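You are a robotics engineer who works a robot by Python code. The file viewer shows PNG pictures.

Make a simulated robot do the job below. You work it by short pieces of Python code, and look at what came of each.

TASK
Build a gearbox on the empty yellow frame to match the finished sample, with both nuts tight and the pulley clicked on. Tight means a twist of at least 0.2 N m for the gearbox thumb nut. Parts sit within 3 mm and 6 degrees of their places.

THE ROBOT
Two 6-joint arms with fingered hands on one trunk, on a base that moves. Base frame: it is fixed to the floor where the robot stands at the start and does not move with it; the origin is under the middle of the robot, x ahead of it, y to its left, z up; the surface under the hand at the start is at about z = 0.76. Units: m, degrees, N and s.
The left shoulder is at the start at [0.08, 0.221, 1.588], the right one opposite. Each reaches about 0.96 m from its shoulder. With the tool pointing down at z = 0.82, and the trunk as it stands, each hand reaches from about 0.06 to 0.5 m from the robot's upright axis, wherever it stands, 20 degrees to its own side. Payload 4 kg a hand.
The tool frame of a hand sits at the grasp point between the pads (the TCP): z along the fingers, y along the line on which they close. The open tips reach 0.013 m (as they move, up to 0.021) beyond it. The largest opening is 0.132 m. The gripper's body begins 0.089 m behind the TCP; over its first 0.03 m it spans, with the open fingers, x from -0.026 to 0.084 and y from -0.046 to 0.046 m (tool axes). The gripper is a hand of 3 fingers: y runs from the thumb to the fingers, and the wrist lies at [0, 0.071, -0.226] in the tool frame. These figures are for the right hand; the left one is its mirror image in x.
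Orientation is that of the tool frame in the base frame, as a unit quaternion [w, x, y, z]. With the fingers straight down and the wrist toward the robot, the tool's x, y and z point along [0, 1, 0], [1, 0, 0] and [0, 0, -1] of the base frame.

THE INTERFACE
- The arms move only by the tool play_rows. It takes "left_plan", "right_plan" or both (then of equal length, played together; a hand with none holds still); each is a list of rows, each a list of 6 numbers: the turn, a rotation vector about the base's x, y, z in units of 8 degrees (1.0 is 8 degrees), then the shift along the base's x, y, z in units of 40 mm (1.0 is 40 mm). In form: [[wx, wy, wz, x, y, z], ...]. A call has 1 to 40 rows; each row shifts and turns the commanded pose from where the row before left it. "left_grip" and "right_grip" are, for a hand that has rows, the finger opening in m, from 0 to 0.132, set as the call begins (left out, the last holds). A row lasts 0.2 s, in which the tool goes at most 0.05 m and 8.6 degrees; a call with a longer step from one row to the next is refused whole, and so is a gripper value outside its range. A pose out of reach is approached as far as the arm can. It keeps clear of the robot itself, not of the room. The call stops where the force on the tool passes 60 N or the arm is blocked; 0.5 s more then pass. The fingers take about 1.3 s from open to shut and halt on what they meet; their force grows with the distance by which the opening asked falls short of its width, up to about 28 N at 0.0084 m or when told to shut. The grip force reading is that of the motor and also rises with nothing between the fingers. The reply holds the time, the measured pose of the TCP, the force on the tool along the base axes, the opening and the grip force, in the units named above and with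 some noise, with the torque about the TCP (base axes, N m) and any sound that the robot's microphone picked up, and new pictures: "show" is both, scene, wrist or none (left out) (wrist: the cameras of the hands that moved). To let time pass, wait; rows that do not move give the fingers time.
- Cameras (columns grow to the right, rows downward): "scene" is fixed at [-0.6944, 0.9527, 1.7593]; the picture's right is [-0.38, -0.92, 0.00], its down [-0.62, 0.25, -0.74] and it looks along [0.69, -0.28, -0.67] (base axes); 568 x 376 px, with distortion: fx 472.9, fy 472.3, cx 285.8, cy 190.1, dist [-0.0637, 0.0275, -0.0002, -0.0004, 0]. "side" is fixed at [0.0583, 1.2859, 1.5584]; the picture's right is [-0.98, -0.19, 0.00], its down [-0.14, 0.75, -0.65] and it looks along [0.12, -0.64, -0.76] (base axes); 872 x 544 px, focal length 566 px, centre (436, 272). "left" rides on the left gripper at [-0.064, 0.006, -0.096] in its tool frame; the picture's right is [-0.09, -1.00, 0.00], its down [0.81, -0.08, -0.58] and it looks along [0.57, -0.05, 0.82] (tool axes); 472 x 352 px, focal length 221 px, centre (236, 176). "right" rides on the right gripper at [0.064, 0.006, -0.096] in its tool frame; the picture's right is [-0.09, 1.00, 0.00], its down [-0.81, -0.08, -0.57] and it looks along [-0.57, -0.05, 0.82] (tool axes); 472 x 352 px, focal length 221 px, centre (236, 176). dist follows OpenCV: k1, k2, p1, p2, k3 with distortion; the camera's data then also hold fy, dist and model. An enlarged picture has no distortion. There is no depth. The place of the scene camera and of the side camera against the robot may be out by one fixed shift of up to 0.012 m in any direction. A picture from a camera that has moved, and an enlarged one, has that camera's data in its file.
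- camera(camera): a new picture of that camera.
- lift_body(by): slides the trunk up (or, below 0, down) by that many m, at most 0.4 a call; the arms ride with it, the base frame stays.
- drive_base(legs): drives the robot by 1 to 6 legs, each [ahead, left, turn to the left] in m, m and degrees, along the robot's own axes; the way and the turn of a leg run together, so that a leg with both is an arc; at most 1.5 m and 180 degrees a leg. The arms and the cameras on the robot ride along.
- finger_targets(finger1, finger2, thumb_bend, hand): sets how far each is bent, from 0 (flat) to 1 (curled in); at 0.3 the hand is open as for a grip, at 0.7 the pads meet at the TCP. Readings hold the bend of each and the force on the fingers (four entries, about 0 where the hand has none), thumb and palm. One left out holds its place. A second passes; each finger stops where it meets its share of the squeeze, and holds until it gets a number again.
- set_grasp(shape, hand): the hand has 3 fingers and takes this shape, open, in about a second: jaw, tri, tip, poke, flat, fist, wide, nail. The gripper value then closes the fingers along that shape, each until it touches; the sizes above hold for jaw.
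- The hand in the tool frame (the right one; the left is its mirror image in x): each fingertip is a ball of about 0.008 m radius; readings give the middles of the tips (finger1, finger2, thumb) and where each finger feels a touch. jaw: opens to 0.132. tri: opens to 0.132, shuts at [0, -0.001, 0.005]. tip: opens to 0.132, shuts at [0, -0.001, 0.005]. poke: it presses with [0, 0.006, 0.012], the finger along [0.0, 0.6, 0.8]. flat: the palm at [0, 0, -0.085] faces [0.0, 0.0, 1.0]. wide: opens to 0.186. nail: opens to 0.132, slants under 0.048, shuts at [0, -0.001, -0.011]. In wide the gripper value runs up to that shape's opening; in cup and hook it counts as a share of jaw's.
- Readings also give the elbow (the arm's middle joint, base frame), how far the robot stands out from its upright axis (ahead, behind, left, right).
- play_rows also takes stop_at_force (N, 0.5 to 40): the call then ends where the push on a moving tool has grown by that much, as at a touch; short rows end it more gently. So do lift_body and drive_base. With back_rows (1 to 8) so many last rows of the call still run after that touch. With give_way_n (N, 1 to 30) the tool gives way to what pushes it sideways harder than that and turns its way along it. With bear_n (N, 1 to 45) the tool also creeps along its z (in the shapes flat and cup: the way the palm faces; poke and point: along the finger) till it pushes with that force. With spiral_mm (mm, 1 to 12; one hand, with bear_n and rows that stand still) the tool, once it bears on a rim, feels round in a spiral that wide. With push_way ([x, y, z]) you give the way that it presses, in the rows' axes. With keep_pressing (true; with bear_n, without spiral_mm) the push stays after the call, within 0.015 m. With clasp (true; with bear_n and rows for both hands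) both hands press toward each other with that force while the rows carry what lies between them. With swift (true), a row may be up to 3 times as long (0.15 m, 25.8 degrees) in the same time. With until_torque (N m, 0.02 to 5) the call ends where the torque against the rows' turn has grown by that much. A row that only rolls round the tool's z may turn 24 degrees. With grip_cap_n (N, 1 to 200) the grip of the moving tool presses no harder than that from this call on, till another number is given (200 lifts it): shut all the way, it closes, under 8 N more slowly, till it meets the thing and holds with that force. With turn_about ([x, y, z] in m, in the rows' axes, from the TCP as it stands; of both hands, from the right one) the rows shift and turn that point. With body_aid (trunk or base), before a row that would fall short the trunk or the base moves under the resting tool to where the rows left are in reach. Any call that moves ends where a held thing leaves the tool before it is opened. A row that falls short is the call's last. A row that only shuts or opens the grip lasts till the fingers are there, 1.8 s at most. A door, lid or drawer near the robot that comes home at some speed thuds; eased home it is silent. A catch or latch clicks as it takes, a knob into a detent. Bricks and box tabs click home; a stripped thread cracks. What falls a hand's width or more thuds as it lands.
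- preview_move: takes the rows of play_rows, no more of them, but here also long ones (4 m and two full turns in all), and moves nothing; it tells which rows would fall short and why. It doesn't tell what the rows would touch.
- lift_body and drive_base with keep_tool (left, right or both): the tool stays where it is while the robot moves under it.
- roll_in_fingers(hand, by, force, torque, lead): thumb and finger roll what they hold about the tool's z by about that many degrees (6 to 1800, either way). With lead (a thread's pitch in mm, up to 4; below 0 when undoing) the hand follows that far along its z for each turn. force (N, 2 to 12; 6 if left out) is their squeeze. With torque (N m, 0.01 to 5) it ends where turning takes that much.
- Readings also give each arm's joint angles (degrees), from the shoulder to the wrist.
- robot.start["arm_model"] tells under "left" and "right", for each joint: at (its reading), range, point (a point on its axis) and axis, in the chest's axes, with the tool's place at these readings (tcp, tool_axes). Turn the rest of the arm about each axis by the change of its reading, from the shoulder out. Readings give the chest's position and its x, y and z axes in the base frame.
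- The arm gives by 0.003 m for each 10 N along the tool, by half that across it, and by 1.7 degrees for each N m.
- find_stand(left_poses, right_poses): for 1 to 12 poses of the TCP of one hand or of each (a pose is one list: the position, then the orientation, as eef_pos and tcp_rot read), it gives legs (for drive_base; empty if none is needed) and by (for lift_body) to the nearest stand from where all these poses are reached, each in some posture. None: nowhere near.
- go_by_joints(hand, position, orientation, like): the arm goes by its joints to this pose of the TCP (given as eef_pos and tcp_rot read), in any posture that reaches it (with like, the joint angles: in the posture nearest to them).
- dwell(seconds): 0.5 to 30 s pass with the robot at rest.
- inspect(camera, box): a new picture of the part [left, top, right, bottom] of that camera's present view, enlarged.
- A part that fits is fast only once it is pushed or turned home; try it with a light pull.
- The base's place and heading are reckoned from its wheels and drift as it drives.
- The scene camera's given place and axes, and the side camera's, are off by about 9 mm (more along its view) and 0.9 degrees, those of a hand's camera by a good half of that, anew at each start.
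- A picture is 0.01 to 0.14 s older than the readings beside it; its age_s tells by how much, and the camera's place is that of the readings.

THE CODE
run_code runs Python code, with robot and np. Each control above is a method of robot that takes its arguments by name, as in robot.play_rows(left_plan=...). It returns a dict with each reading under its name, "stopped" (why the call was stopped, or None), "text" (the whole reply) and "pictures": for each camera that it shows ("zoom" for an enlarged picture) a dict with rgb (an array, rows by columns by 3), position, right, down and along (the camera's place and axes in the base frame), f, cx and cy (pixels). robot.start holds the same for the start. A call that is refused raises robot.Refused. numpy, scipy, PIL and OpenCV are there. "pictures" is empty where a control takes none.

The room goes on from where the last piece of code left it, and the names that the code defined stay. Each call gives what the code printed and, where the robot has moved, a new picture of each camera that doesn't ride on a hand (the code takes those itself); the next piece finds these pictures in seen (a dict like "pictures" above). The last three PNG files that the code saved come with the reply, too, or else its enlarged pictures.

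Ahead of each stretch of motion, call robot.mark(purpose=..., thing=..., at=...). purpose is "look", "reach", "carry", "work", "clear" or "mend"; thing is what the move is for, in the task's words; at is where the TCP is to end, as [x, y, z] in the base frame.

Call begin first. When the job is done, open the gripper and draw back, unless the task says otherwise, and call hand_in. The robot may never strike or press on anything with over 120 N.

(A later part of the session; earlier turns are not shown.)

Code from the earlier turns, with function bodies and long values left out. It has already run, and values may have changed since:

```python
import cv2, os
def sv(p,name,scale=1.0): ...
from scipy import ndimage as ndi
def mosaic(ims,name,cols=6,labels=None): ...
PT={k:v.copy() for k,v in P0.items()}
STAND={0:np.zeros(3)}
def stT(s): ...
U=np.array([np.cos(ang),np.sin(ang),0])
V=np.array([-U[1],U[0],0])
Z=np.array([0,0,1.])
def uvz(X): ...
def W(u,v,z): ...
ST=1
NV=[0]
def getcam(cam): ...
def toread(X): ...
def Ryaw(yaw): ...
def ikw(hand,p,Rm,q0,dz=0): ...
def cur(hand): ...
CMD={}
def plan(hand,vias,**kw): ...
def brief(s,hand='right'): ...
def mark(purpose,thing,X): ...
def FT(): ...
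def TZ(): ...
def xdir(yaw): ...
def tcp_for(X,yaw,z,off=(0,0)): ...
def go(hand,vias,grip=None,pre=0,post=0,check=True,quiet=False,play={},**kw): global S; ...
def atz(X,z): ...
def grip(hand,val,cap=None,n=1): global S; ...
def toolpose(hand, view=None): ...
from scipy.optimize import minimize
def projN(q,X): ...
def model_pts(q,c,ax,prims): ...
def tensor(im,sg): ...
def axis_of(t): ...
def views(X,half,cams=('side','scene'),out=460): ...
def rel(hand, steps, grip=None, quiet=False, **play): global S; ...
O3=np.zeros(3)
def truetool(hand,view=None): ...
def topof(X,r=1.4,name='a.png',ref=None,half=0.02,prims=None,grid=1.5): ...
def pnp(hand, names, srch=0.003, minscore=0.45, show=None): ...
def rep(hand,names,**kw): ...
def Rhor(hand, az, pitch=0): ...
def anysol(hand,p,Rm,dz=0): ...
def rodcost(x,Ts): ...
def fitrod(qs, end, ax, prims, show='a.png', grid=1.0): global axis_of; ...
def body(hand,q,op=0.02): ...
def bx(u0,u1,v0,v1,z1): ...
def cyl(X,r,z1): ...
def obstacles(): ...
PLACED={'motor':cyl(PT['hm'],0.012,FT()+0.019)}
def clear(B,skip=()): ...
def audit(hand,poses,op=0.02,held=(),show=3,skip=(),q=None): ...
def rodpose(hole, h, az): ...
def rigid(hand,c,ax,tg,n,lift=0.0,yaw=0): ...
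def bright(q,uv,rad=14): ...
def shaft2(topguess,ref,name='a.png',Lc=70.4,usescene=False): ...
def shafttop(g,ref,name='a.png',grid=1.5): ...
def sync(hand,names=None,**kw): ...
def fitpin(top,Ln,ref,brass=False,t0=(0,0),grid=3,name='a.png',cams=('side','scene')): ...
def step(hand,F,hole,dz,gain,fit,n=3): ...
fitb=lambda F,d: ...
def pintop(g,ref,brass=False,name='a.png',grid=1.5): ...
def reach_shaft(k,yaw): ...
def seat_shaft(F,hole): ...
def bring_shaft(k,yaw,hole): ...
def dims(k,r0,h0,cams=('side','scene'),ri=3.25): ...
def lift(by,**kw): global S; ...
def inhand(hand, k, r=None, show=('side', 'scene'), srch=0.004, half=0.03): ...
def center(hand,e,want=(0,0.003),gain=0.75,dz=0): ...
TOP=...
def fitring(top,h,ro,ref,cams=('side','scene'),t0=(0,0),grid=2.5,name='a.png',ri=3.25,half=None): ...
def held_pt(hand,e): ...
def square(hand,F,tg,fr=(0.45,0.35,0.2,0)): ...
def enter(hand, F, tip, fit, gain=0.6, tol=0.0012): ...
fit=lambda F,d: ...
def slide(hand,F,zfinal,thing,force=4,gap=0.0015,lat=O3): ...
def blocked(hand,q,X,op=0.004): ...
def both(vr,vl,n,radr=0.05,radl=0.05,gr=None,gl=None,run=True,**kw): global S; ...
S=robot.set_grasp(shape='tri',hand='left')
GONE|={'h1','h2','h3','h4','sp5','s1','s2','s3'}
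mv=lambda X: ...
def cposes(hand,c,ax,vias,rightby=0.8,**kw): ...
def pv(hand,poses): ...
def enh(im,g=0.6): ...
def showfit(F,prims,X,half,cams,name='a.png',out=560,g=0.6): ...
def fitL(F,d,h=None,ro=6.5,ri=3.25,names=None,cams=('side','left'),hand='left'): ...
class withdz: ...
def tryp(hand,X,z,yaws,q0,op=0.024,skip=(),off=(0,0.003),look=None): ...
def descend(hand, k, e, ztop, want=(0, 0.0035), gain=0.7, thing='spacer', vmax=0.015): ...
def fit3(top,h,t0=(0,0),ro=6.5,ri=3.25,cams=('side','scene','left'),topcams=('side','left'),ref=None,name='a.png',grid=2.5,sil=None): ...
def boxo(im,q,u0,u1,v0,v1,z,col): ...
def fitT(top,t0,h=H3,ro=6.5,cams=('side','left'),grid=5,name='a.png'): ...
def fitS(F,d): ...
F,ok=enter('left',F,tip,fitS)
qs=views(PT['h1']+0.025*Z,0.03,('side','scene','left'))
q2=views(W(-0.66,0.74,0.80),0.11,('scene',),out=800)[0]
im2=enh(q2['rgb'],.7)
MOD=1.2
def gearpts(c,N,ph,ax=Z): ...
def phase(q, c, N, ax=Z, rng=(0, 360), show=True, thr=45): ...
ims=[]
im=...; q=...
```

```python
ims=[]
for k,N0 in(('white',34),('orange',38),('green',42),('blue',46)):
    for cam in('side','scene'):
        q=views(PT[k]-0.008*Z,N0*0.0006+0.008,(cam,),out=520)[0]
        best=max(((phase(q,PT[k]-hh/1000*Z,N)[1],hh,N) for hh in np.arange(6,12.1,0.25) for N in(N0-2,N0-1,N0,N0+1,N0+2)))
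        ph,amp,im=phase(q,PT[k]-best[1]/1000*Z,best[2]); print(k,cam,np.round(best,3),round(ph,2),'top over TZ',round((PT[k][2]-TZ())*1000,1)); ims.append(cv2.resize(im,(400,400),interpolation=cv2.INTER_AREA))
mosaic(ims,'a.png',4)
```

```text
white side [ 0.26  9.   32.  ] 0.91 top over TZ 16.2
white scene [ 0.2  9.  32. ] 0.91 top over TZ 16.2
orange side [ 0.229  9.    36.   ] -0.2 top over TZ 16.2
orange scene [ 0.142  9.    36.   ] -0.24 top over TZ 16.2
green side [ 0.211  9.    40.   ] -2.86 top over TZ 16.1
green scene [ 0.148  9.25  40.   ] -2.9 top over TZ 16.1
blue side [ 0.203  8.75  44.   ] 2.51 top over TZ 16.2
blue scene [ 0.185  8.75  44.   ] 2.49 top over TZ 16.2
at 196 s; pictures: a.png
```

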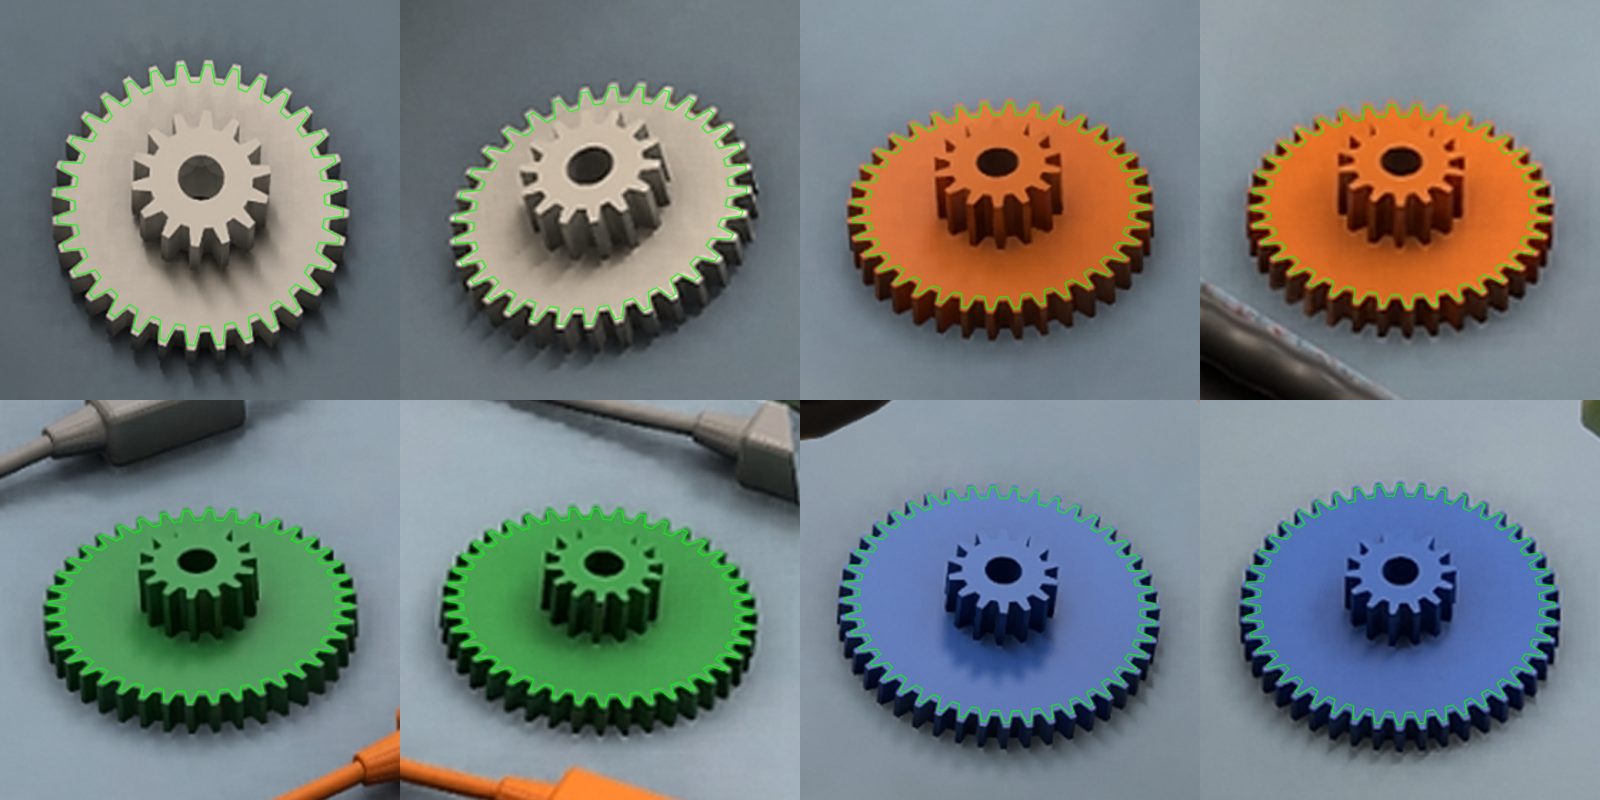

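```python
MOD=1.25; NT=dict(white=32,orange=36,green=40,blue=44); HP=0.009; HG=0.015
PLACED['spc1']=cyl(PT['h1'],0.0065,FT()+0.0105)
c0=cur('left')[:3]; YW=128
gw=tcp_for(PT['white'],YW,PT['white'][2]+0.035,(0,0.002))
VW=[(atz(c0,0.885),165),(W(-0.60,0.645,0.895),148),(atz(gw,0.86)-0.008*V,YW),(gw,YW)]
P=plan('left',VW,rad=[0.02,0.06,0.03],vmax=0.04); print(len(P),pv('left',P)); q=audit('left',P,0.027,show=1,skip=('sh1','spc1'))
```

```text
10 every row is in reach
0 [-0.49   0.592  0.841] [  3 -19   0 132  10 -77 163] dq 3 0.0 (19, 'sh2', 0)  other arm 206
1 [-0.493  0.594  0.878] [  4 -17   0 136  11 -84 163] dq 7 0.0 (34, 'sh2', 0)  other arm 211
2 [-0.524  0.609  0.888] [ 12 -13   0 135  19 -89 153] dq 10 0.0 (26, 'stA', 1)  other arm 251
3 [-0.559  0.625  0.891] [ 19  -8   0 131  26 -94 144] dq 9 0.0 (28, 'stA', 0)  other arm 288
4 [-0.593  0.642  0.89 ] [ 25  -3   0 126  31 -98 135] dq 9 0.0 (46, 'stA', 0)  other arm 294
5 [-0.626  0.658  0.883] [  29    2    0  119   36 -102  126] dq 9 0.0 (64, 'sampletop', 8)  other arm 293
6 [-0.655  0.673  0.871] [  32    6    0  112   40 -105  117] dq 9 0.0 (49, 'Sframe', 5)  other arm 296
7 [-0.678  0.687  0.847] [  34    9    0  103   41 -105  108] dq 9 0.0 (31, 'Sframe', 5)  other arm 301
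8 [-0.681  0.692  0.823] [  34    9    0   99   41 -102  105] dq 4 0.0 (15, 'sampletop', 16)  other arm 301
9 [-0.681  0.694  0.812] [  34    9    0   97   41 -101  103] dq 2 0.0 (11, 'sampletop', 16)  other arm 301
at 196 s; pictures: scene, side
```

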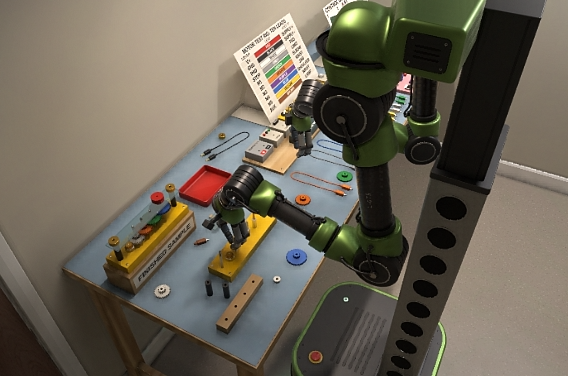

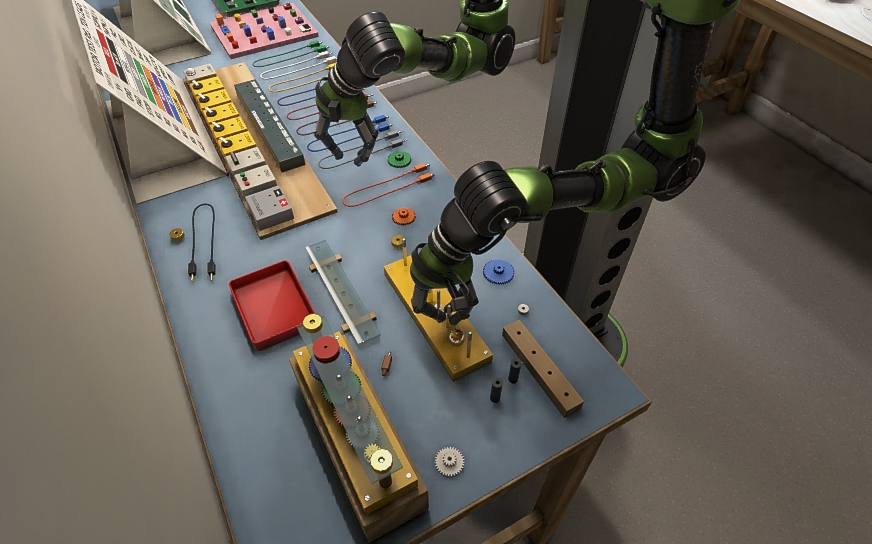

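```python
mark('clear','spacer',atz(c0,0.885))
grip('left',0.027)
gw=tcp_for(PT['white'],YW,PT['white'][2]+0.018,(0,0.002))
VW=[(atz(c0,0.885),165),(W(-0.60,0.645,0.9),148),(atz(gw,0.86)-0.008*V,YW),(gw,YW)]
mark('reach','white gear',gw)
go('left',VW,rad=[0.02,0.06,0.03],vmax=0.04,post=1)
F1=fitring(PT['h1']+0.0105*Z,10.5,6.5,PT['h1'],name='a.png')
e=inhand('left','white',half=0.035)
```

```text
t=197.0 stop=None uvz=[-0.4924  0.5919  0.8208] yaw=165.2 tilt=[-1.7  -2.95] F=[0.6 0.1 0.2] T=[-0.04, 0.02, 0.0] open=0.0277 gf=0.1 ff=[0.1, 0.0, 0.1, 0.0, 0.0, 0.0] tips=[[-11.7, 21.8, 6.3], [12.2, 22.3, 5.0], [-0.3, -22.5, 4.9]] q=[2.3, -20.4, 0.0, 129.6, 10.1, -73.8, 162.4] trunk=[-0.591, 0.249]
   extra {'left_mean force': [-0.03, -0.1, 0.1], 'right_mean force': [0.07, -0.18, -0.14], "left joints allow a turn about the tool's z of": [70.0, 0.0]}
12 rows; off target mm [-1.2  1.2  0.4]
t=199.7 stop=None uvz=[-0.682   0.6947  0.7952] yaw=127.8 tilt=[ 0.11 -0.23] F=[ 0.9  0.3 -0.1] T=[-0.01, 0.04, -0.01] open=0.0281 gf=0.2 ff=[0.0, 0.0, 0.0, 0.0, 0.0, 0.0] tips=[[-11.7, 21.8, 6.3], [12.2, 22.3, 5.0], [0.6, -23.0, 3.9]] q=[34.3, 8.3, 0.0, 96.0, 40.6, -98.9, 101.9] trunk=[-0.591, 0.249]
   extra {"left joints allow a turn about the tool's z of": [20.0, -70.0]}
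top [ 0.33 -0.22  8.93] bottom [ 0.61 -0.47 -1.56] tilt [-1.52  1.36] 0.4
white in tool [ 0.04  1.34 18.41] score 0.61 off [1.13 1.55]
at 200 s; pictures: scene, side, a.png, b.png
```

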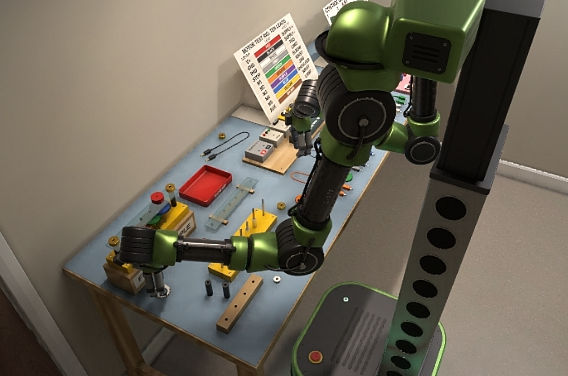

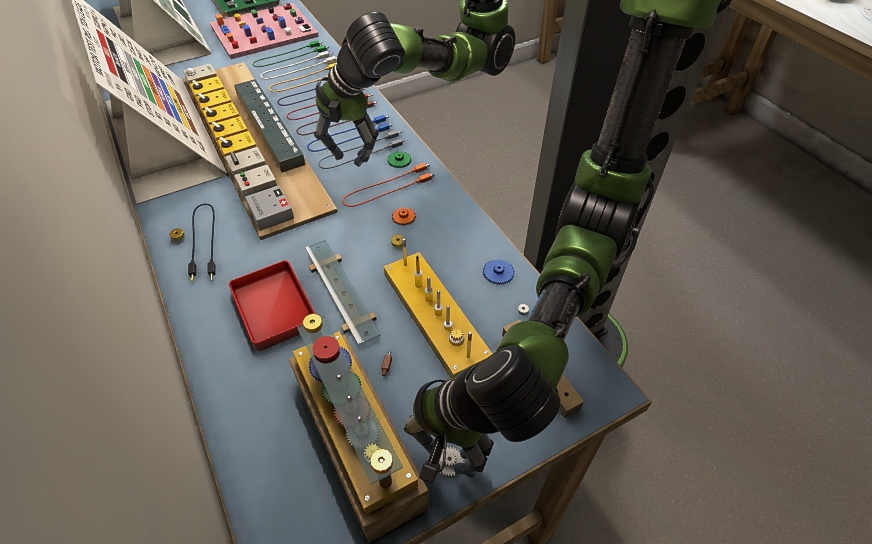

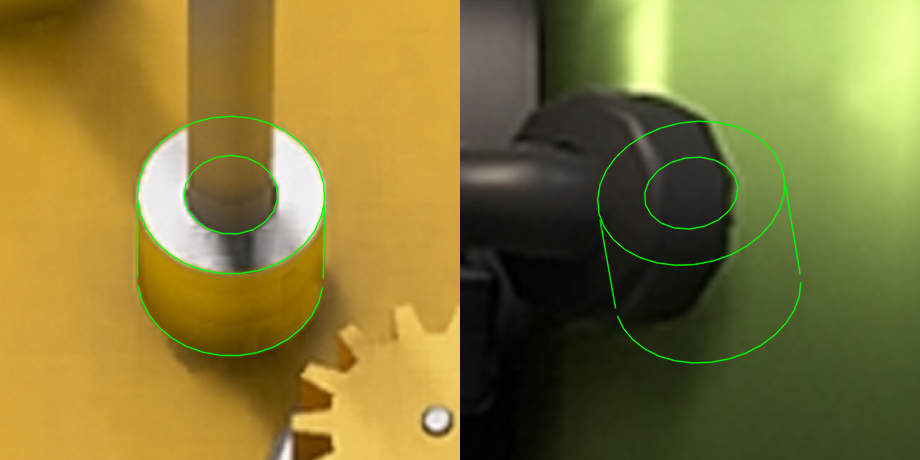

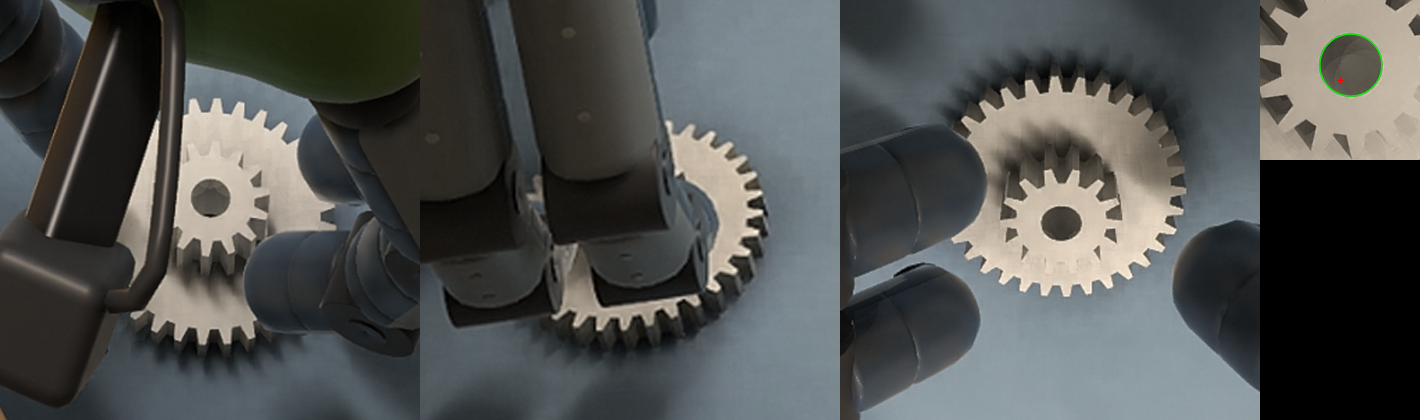

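```python
def lower_on(hand,k,e,ztop,want=(0,0.002),gain=0.7,thing='gear',g=None):
    Rt=stT(STAND[ST])[0]@CMD[hand][1]; d=Rt@np.array([e[0]-want[0],e[1]-want[1],0])*gain; d[2]=-(e[2]-ztop)
    mark('reach',thing,cur(hand)[:3]+d)
    rel(hand,[(d*[0.7,0.7,0.4],O3),(d*[0.3,0.3,0.35],O3),(d*[0,0,0.25],O3),(O3,O3)],grip=g)
    return inhand(hand,k,half=0.03)
e=lower_on('left','white',e,0.0052,thing='white gear',g=0.022)
```

```text
t=200.6 stop=None uvz=[-0.6804  0.6952  0.7805] yaw=127.8 tilt=[ 0.11 -0.12] F=[-0.5 -1.2  0.6] T=[0.01, 0.0, -0.01] open=0.0216 gf=0.0 ff=[0.0, 0.1, 0.0, 0.0, 0.1, 0.1] tips=[[-11.4, 18.7, 4.8], [11.7, 18.1, 5.1], [0.6, -20.4, 5.5]] q=[34.2, 8.0, 0.0, 94.2, 40.3, -97.2, 100.6] trunk=[-0.591, 0.249]
   extra {"left joints allow a turn about the tool's z of": [30.0, -70.0]}
white in tool [-0.64  2.55  4.34] score 0.6 off [0.96 0.93]
at 201 s; pictures: scene, side, b.png
```

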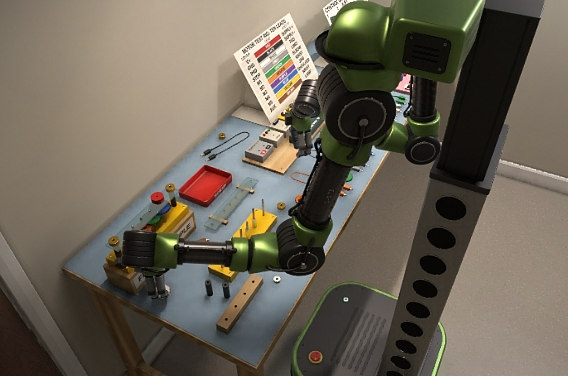

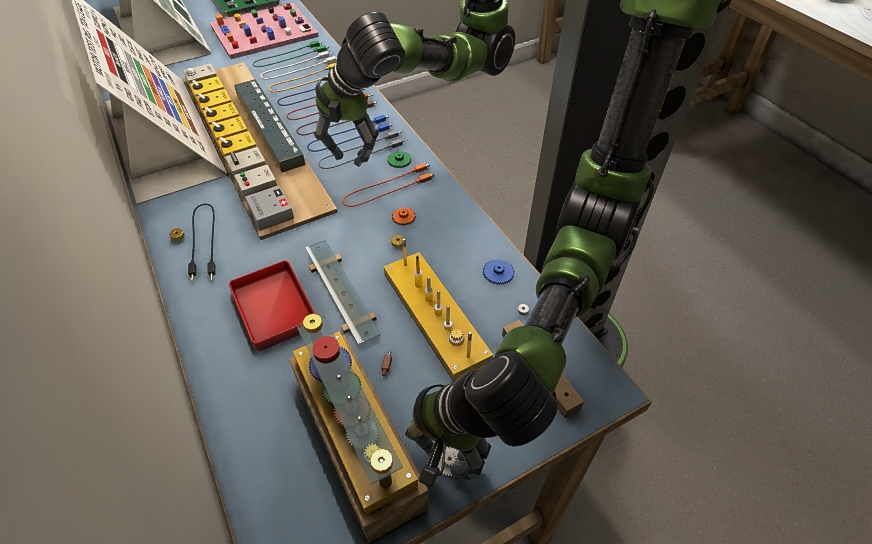

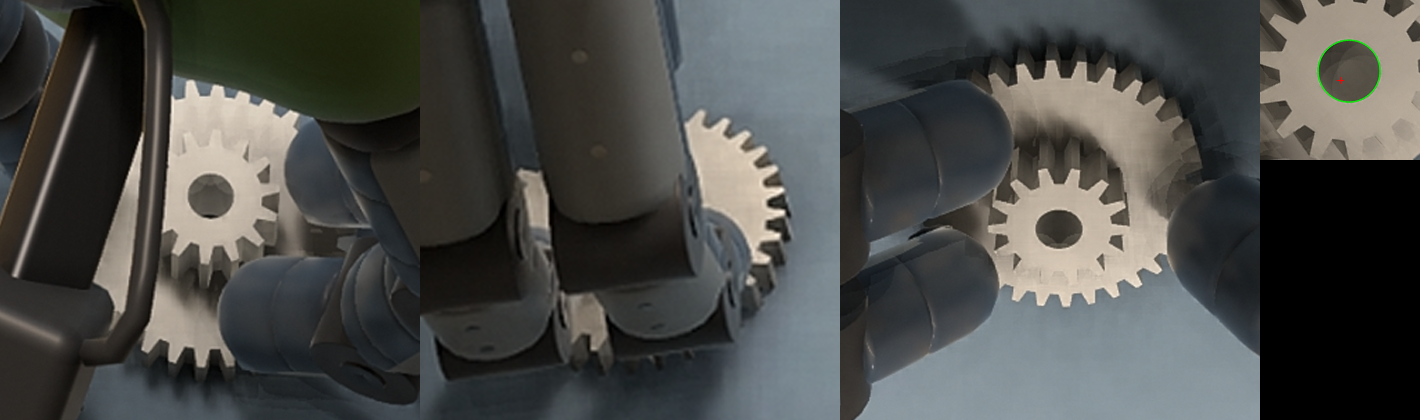

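```python
grip('left',0.0,cap=10)
e=inhand('left','white',half=0.03)
```

```text
t=201.9 stop=None uvz=[-0.6803  0.6953  0.7808] yaw=128.0 tilt=[0. 0.] F=[0.3 0.4 1.5] T=[-0.03, 0.01, 0.01] open=0.0051 gf=9.6 ff=[4.2, 4.7, 0.1, 0.1, 8.3, 0.1] tips=[[-12.3, 12.6, 4.6], [12.0, 10.8, 4.8], [-0.9, -8.5, 4.0]] q=[34.2, 7.9, 0.0, 94.3, 40.4, -97.1, 100.6] trunk=[-0.591, 0.249]
   extra {'left_mean force': [0.07, -0.04, 0.26], 'left_touch': [[-0.0078, 0.0084, 0.0059], [0.0071, 0.0071, 0.0057], [0.0001, -0.0031, 0.0061]], 'right_mean force': [0.12, -0.13, 0.21], "left joints allow a turn about the tool's z of": [30.0, -70.0]}
white in tool [-2.13  3.16  4.59] score 0.54 off [-0.35  1.75]
at 202 s; pictures: scene, side, b.png
```

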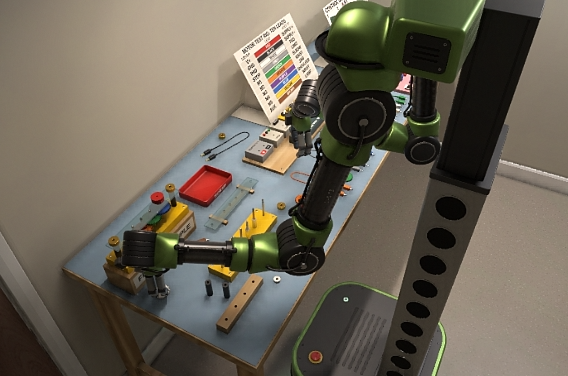

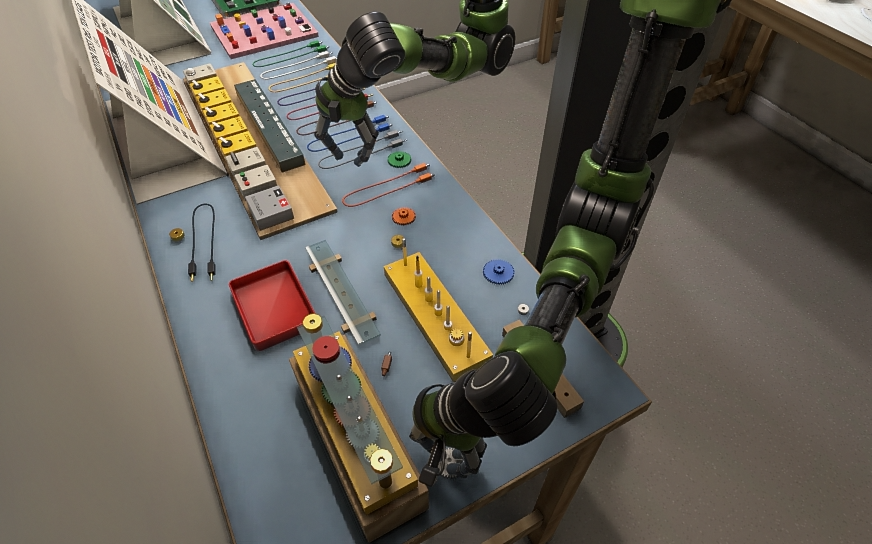

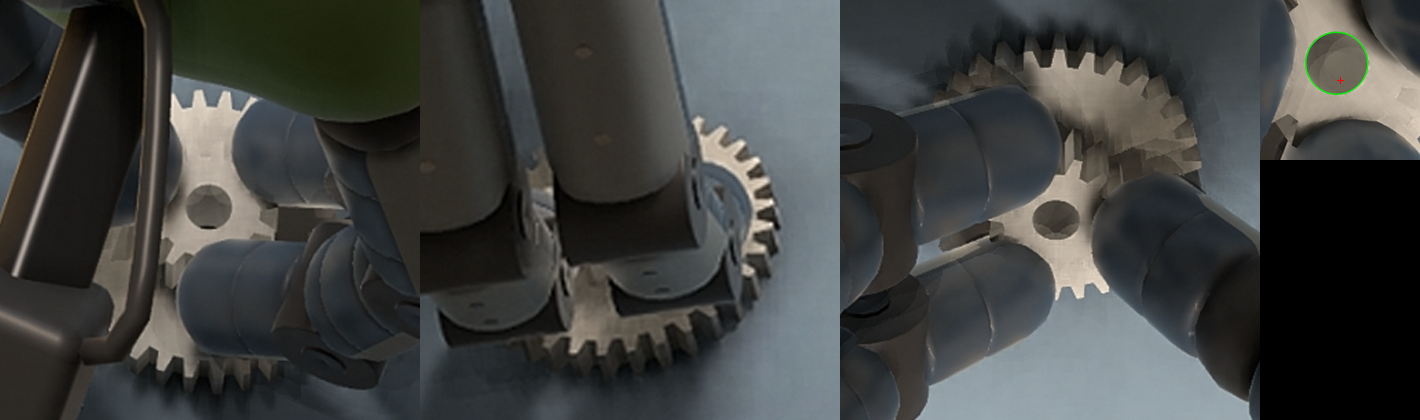

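```python
E=e.copy(); GONE.add('white'); tip=TOP['h1']
c=held_pt('left',[E[0],E[1],E[2]+HG])
VW=[(atz(c,0.83)-0.006*V,0),(W(-0.60,0.645,0.885),18),(tip+0.035*Z,39),(tip+0.006*Z,39)]
P=cposes('left',c,Z,VW,rad=[0.035,0.06,0.025],vmax=0.035); print(len(P),pv('left',P))
hl=[((E[0]+0.018*np.cos(a),E[1]+0.018*np.sin(a),0.017),0.004) for a in np.linspace(0,2*np.pi,12,endpoint=False)]
q=audit('left',P,0.005,held=hl,show=1)
```

```text
11 every row is in reach
0 [-0.68   0.692  0.798] [ 34   8   0  96  41 -99 102] dq 2 0.0 (12, 'sampletop', 16) (14, 'table', 0) other arm 300
1 [-0.679  0.689  0.831] [  35    8    0  101   41 -103  106] dq 5 0.0 (21, 'sampletop', 16) (36, 'sample', 7) other arm 300
2 [-0.664  0.68   0.858] [  33    7    0  108   41 -105  112] dq 7 0.0 (43, 'SnA', 16) (46, 'sample', 7) other arm 298
3 [-0.64   0.668  0.876] [  31    3    0  116   40 -103  120] dq 8 0.0 (62, 'sampletop', 8) (64, 'sample', 8) other arm 294
4 [-0.614  0.655  0.89 ] [  28    0    0  122   37 -101  128] dq 8 0.0 (69, 'stA', 0) (67, 'stA', 0) other arm 293
5 [-0.586  0.641  0.899] [ 25  -4   0 128  33 -98 136] dq 8 0.0 (50, 'stA', 0) (44, 'stA', 1) other arm 294
6 [-0.557  0.626  0.902] [ 20  -8   0 133  28 -94 144] dq 8 0.0 (42, 'stA', 0) (31, 'stA', 2) other arm 289
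7 [-0.528  0.611  0.901] [ 14 -13   0 137  21 -90 152] dq 9 0.0 (40, 'stA', 1) (29, 'stA', 4) other arm 260
8 [-0.499  0.596  0.897] [  6 -17   0 140  14 -85 162] dq 10 0.0 (41, 'sh1', 0) (32, 'sh1', 0) other arm 223
9 [-0.49   0.591  0.88 ] [  3 -20   0 138  11 -80 165] dq 5 0.0 (25, 'sh1', 1) (18, 'sh2', 0) other arm 209
10 [-0.489  0.591  0.87 ] [  3 -20   0 137  11 -78 165] dq 2 0.0 (15, 'sh1', 1) (10, 'sh2', 0) other arm 208
at 202 s; pictures: scene, side
```

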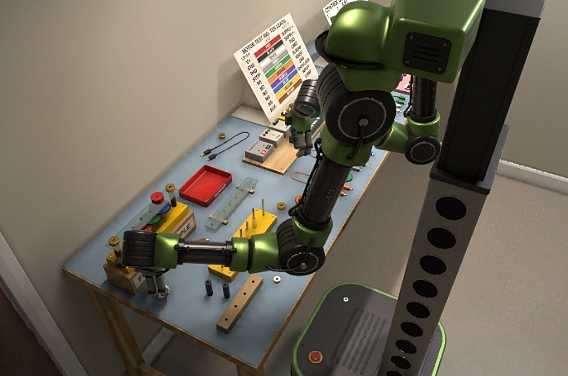

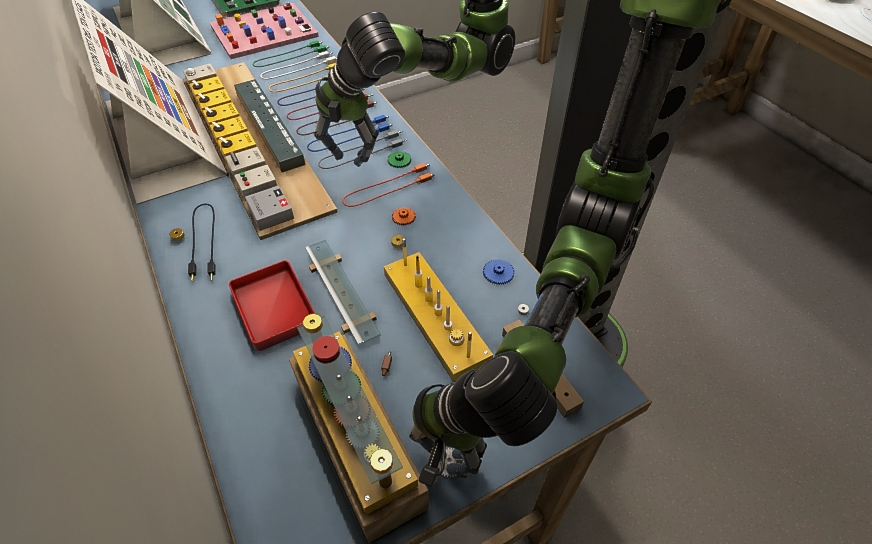

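```python
mark('carry','white gear',tip+0.025*Z)
rel('left',[(0.004*Z,O3),(0.009*Z-0.001*V,O3),(0.009*Z-0.001*V,O3),(0.005*Z,O3)],grip_cap_n=7)
def gearfit(top,N,ph0=None,cams=('side','left'),t0=(0,0),name='a.png',ref=None,grid=1.5,quiet=False):
    # fit bore, wheel teeth (top face) -> centre, lean and tooth phase
    R_=N*MOD/2; qs=views(top-0.007*Z,R_/1000+0.007,cams,out=560)
    x=np.r_[0,0,0,t0,0 if ph0 is None else ph0].astype(float)
    def pose(x): return top+(x[0]*U+x[1]*V+x[2]*Z)/1000,axis_of(x[3:5])
    def model(q,x):
        c,ax=pose(x); G=gearpts(c-HP*ax,N,x[5],ax).reshape(N,4,3); t=np.array([0.25,0.5,0.75])[None,:,None]
        P=[];T=[]
        for a,b,tt in((0,1,t),(2,3,t),(1,2,t[:,1:2])):
            A_=projN(q,G[:,a]);B_=projN(q,G[:,b]); P.append((A_[:,None]+(B_-A_)[:,None]*tt).reshape(-1,2)); T.append(np.repeat(B_-A_,tt.shape[1],0))
        pc=model_pts(q,c,ax,[('circ',0,3.25)])[0]; return np.vstack(P),np.vstack(T),pc,np.gradient(pc,axis=0)
    def sc(Ts,P,t):
        A,sat=Ts; t=t/(np.linalg.norm(t,axis=1)[:,None]+1e-9); nx,ny=-t[:,1],t[:,0]
        a=np.stack([ndi.map_coordinates(A[...,i],[P[:,1]-.5,P[:,0]-.5],order=1) for i in range(3)],1)
        g=np.sqrt(np.maximum(a[:,0]*nx*nx+2*a[:,1]*nx*ny+a[:,2]*ny*ny,0)); h=np.sqrt(np.maximum(a[:,0]*ny*ny-2*a[:,1]*nx*ny+a[:,2]*nx*nx,0)); g=np.maximum(g-0.7*h,0); return (g/(g+sat)).mean()
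    def mk(sg):
        Ts=[tensor(q['rgb'],sg) for q in qs]
        def cost(x,wb=0.35):
            s=0
            for q,T_ in zip(qs,Ts):
                P,t,pc,tc=model(q,x); s+=sc(T_,P,t)+wb*sc(T_,pc,tc)
            return -s/len(qs)
        return cost
    return qs,pose,mk,x
getcam('left'); NV[0]+=1; p,Rt=toolpose('left')
qs=views(p+Rt@E-0.007*Z,0.028,('side','scene','left'),out=520); sv(np.hstack([enh(q['rgb'],.7) for q in qs]),'b.png')
```

```text
t=203.2 stop=None uvz=[-0.681   0.6919  0.8076] yaw=128.0 tilt=[0. 0.] F=[-0.5  0.2  0.3] T=[-0.01, 0.01, 0.0] open=0.0032 gf=7.0 ff=[1.2, 1.6, 0.0, 0.1, 2.6, 0.0] tips=[[-11.2, 8.4, 4.0], [12.0, 6.9, 5.4], [0.0, -4.9, 1.9]] q=[34.5, 8.2, 0.0, 98.3, 40.8, -100.6, 103.2] trunk=[-0.591, 0.249]
   extra {'left_touch': [[-0.0069, 0.0072, 0.0118], [0.008, 0.0063, 0.0122], [0.0021, -0.0053, 0.0122]], "left joints allow a turn about the tool's z of": [20.0, -70.0]}
at 203 s; pictures: scene, side, b.png
```

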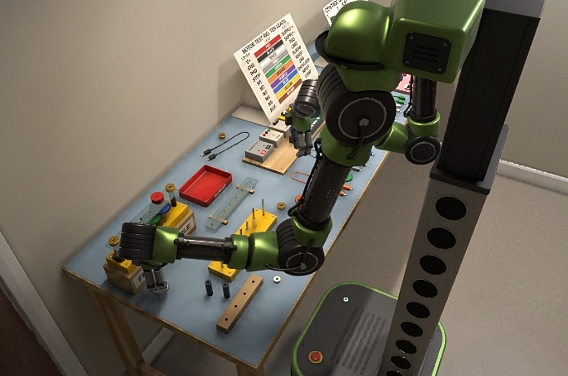

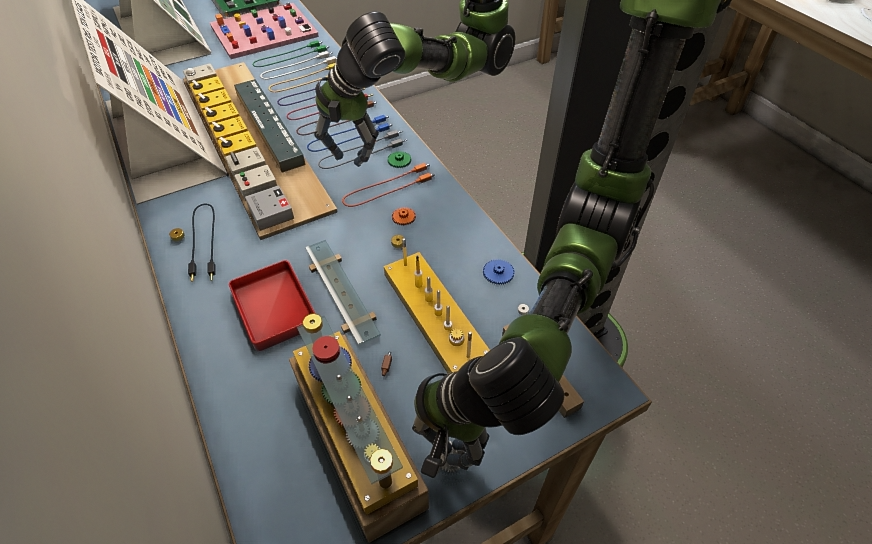

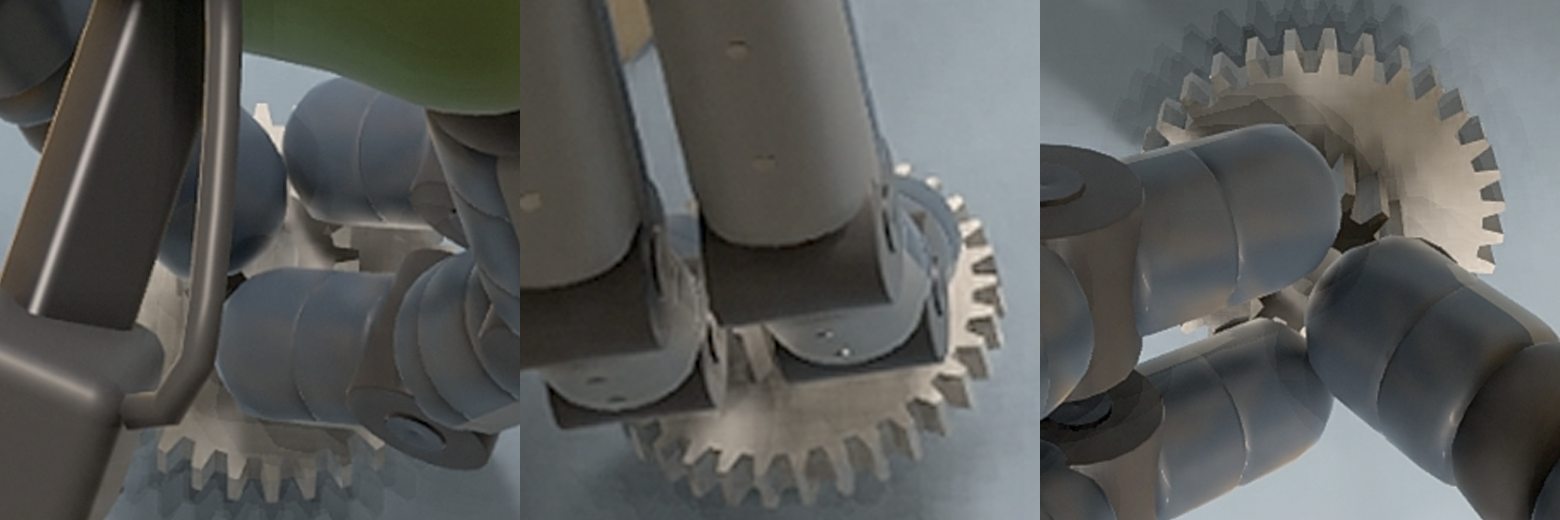

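```python
def gearfit(top,N,cams=('side','left'),t0=(0,0),ph0=None,name='a.png',ref=None,grid=(1.5,1.5,1.5),gt=3,wb=0.35,ntry=1500):
    # fit bore and wheel teeth (top face) -> centre, lean and tooth phase
    R_=N*MOD/2; qs=views(top-0.007*Z,R_/1000+0.008,cams,out=560)
    def pose(x): return top+(x[0]*U+x[1]*V+x[2]*Z)/1000,axis_of(x[3:5])
    G0=(gearpts(O3,N,0,Z)@np.array([U,V]).T).reshape(N,4,2)
    def gp(c,ax,ph):
        e1=U-ax*(U@ax); e1/=np.linalg.norm(e1); e2=np.cross(ax,e1); a=np.radians(ph); f1=np.cos(a)*e1+np.sin(a)*e2; f2=np.cross(ax,f1)
        return c+G0[...,:1]*f1+G0[...,1:]*f2
    def model(q,x):
        c,ax=pose(x); G=projN(q,gp(c-HP*ax,ax,x[5]).reshape(-1,3)).reshape(N,4,2); t=np.array([0.25,0.5,0.75])[None,:,None]; P=[];T=[]
        for a,b,tt in((0,1,t),(2,3,t),(1,2,t[:,1:2])):
            A_=G[:,a];B_=G[:,b]; P.append((A_[:,None]+(B_-A_)[:,None]*tt).reshape(-1,2)); T.append(np.repeat(B_-A_,tt.shape[1],0))
        pc=model_pts(q,c,ax,[('circ',0,3.25)])[0]; return np.vstack(P),np.vstack(T),pc,np.gradient(pc,axis=0)
    def sc(Ts,P,t):
        A,sat=Ts; t=t/(np.linalg.norm(t,axis=1)[:,None]+1e-9); nx,ny=-t[:,1],t[:,0]
        a=np.stack([ndi.map_coordinates(A[...,i],[P[:,1]-.5,P[:,0]-.5],order=1) for i in range(3)],1)
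        g=np.sqrt(np.maximum(a[:,0]*nx*nx+2*a[:,1]*nx*ny+a[:,2]*ny*ny,0)); h=np.sqrt(np.maximum(a[:,0]*ny*ny-2*a[:,1]*nx*ny+a[:,2]*nx*nx,0)); g=np.maximum(g-0.7*h,0); return (g/(g+sat)).mean()
    def mk(sg):
        Ts=[tensor(q['rgb'],sg) for q in qs]
        def cost(x):
            s=0
            for q,T_ in zip(qs,Ts):
                P,t,pc,tc=model(q,x); s+=sc(T_,P,t)+wb*sc(T_,pc,tc)
            return -s/len(qs)
        return cost
    rng=np.random.default_rng(0); c1=mk(2.5); c2=mk(1.2); x0=np.r_[0,0,0,t0,ph0 or 0].astype(float); sp=np.r_[grid,gt,gt,180/N if ph0 is None else 1.0]
    C=sorted([x0]+[x0+rng.uniform(-1,1,6)*sp for _ in range(ntry)],key=c1)[:8]; res=[]
    for y in C:
        r=minimize(c1,y,method='Nelder-Mead',options=dict(initial_simplex=np.vstack([y,y+np.diag([.4,.4,.4,1,1,1])]),xatol=0.02,fatol=1e-4,maxfev=300)); res.append((r.fun,r.x))
    res.sort(key=lambda a:a[0]); out=[]
    for _,y in res[:3]:
        r=minimize(c2,y,method='Nelder-Mead',options=dict(initial_simplex=np.vstack([y,y+np.diag([.15,.15,.15,.4,.4,.3])]),xatol=0.01,fatol=1e-5,maxfev=400)); out.append((r.fun,r.x))
    f,x=min(out,key=lambda a:a[0]); c,ax=pose(x); ims=[]; ph=(x[5]+180/N)%(360/N)-180/N
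    for q in qs:
        im=enh(q['rgb'],.75); P=projN(q,gp(c-HP*ax,ax,x[5]).reshape(-1,3)); cv2.polylines(im,[((P-.5)*16).astype(np.int32)],True,(0,255,0),1,cv2.LINE_AA,4)
        cv2.polylines(im,[((model(q,x)[2]-.5)*16).astype(np.int32)],True,(255,0,255),1,cv2.LINE_AA,4); ims.append(im)
    sv(np.hstack(ims),name); F=dict(top=c,c=c-HG*ax,ax=ax,tilt=x[3:5].copy(),ph=ph,score=-f); ref=tip if ref is None else ref
    print('top',(uvz(F['top']-ref)*1000).round(2),'foot',(uvz(F['c']-ref)*1000).round(2),'tilt',F['tilt'].round(2),'phase',round(ph,2),round(-f,3)); return F
p,Rt=rep('left',['stA','fs4','fs3','pil1','pil2','motor2','th1','collar'],minscore=0.35)
F=gearfit(p+Rt@np.array([0,0.002,0.0115]),32,('side','scene','left'),ref=PT['white'],grid=(2,2,2.5),gt=5,wb=0,ntry=4000)
print((Rt.T@(F['top']-p)*1000).round(1))
```

```text
true [-679.37  692.71  808.86] tilt [ 0.13 -0.08] yaw 128.07 | read [-681.   691.9  807.6] | cmd [-680.4  691.8  808.6] [] 0
top [ 0.67  1.09 18.19] foot [1.83 1.27 3.24] tilt [-4.42 -0.67] phase 2.72 0.256
[-2.   1.4 13.9]
at 203 s; pictures: a.png
```

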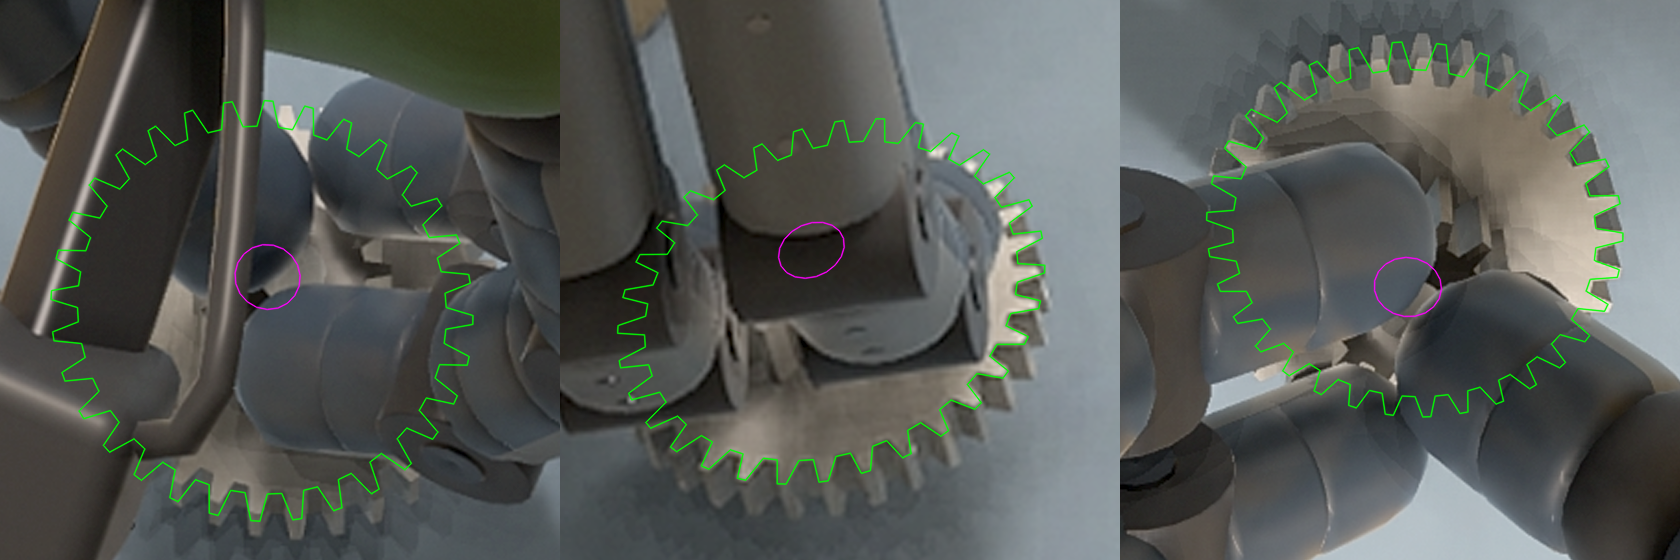

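```python
c0=cur('left'); tg=c0[:3]+0.006*U-0.032*V-0.0195*Z
mark('mend','white gear',tg)
go('left',[(tg+0.008*Z,YW),(tg,YW)],rad=0.006,vmax=0.006,ease=False,play=dict(stop_at_force=2.5))
p,Rt=rep('left',['stA','fs4','fs3','pil1','pil2','motor2','th1','collar'],minscore=0.35)
qs=views(p+Rt@np.array([0,0.002,0.02]),0.03,('side','scene','left'),out=520); sv(np.hstack([enh(q['rgb'],.7) for q in qs]),'b.png')
print(clear(body('left',np.array(S['left_joint angles']),0.132),('table',)))
```

```text
7 rows; off target mm [-1.9 -0.6 -0.9]
t=205.3 stop=None uvz=[-0.6763  0.6592  0.7882] yaw=128.0 tilt=[0.12 0.11] F=[-0.3 -0.5  0.3] T=[0.0, -0.03, -0.02] open=0.0029 gf=7.3 ff=[1.3, 1.7, 0.1, 0.0, 2.5, 0.1] tips=[[-11.2, 8.4, 4.0], [12.0, 6.9, 5.4], [0.0, -4.9, 1.9]] q=[36.4, 3.2, 0.0, 101.1, 40.8, -100.2, 100.3] trunk=[-0.591, 0.249]
   extra {'left_touch': [[-0.0072, 0.0066, 0.012], [0.0065, 0.0063, 0.0128], [0.0007, -0.0047, 0.0122]], "left joints allow a turn about the tool's z of": [20.0, -70.0]}
true [-674.42  657.94  787.92] tilt [ 0.17 -0.11] yaw 127.78 | read [-676.3  659.2  788.2] | cmd [-674.4  659.8  789.1] ['fs4', 'fs3', 'pil1', 'pil2', 'motor2'] 0.8
(16, 'sample', 5)
at 205 s; pictures: scene, side, b.png
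```

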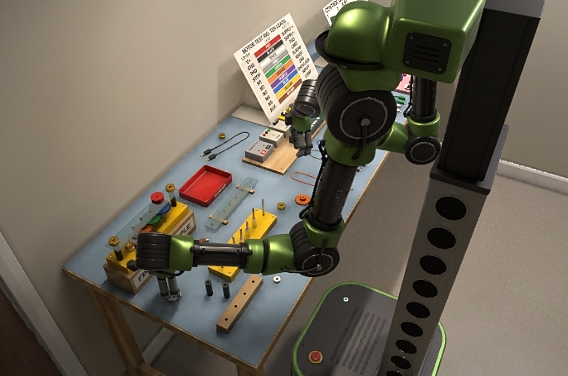

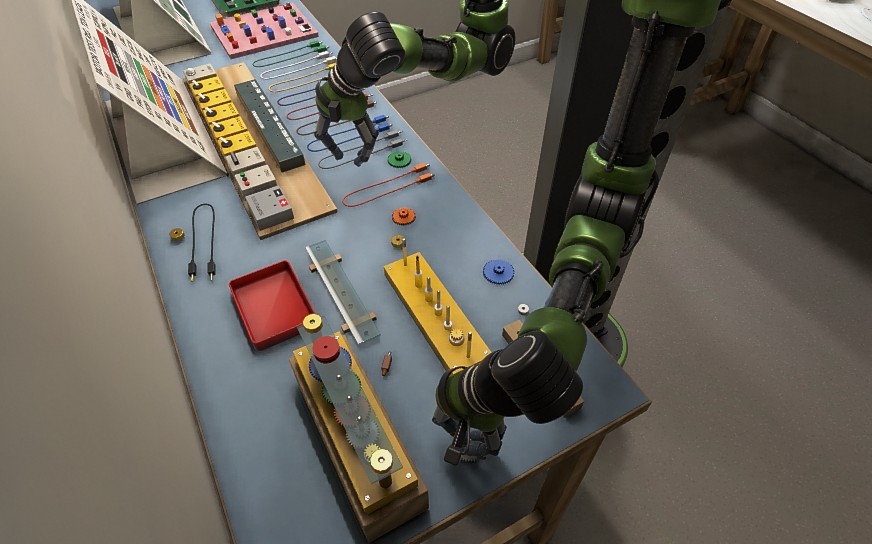

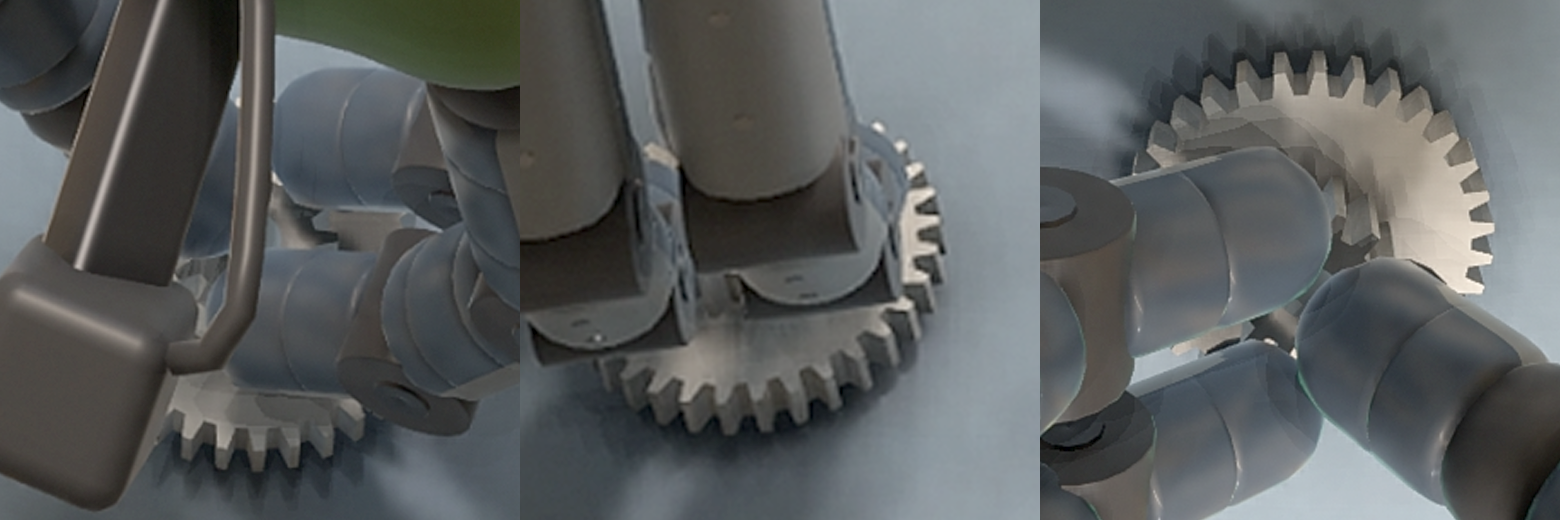

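```python
S=robot.set_grasp(shape='nail',hand='left'); brief(S,'left')
grip('left',0.03)
p,Rt=rep('left',['stA','fs4','fs3','pil1','pil2','motor2','th1','collar'],minscore=0.35)
PT['white']=atz(p+Rt@np.array([0,0.002,0]),PT['white'][2]); e=inhand('left','white',half=0.04)
```

```text
t=206.2 stop=None uvz=[-0.6761  0.6592  0.7882] yaw=128.0 tilt=[ 0.11 -0.  ] F=[ 0.5 -0.2 -0.5] T=[0.02, 0.0, -0.04] open=0.1314 gf=0.0 ff=[0.1, 0.0, 0.0, 0.0, 0.0, 0.1] tips=[[-12.4, 67.8, 7.3], [11.9, 68.6, 7.9], [-0.4, -72.0, 6.0]] q=[36.4, 3.2, 0.0, 101.1, 40.8, -100.2, 100.3] trunk=[-0.591, 0.249]
t=208.6 stop=None uvz=[-0.6761  0.6592  0.7882] yaw=128.0 tilt=[ 0.11 -0.  ] F=[ 0.2 -0.5 -0.4] T=[-0.04, 0.0, 0.03] open=0.0305 gf=0.1 ff=[0.1, 0.0, 0.0, 0.0, 0.0, 0.0] tips=[[-11.9, 23.2, -11.4], [11.6, 23.8, -11.2], [0.3, -23.2, -11.6]] q=[36.4, 3.2, 0.0, 101.1, 40.8, -100.2, 100.3] trunk=[-0.591, 0.249]
   extra {'left_mean force': [-0.07, -0.01, -0.05], 'right_mean force': [-0.14, 0.08, -0.04], "left joints allow a turn about the tool's z of": [20.0, -70.0]}
true [-674.26  657.96  787.85] tilt [ 0.16 -0.12] yaw 127.77 | read [-676.1  659.2  788.2] | cmd [-674.4  659.8  789.1] ['fs4', 'fs3', 'pil1', 'pil2', 'motor2'] 0.8
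white in tool [-2.    1.14 11.25] score 0.69 off [0.47 3.17]
at 209 s; pictures: scene, side, b.png
```

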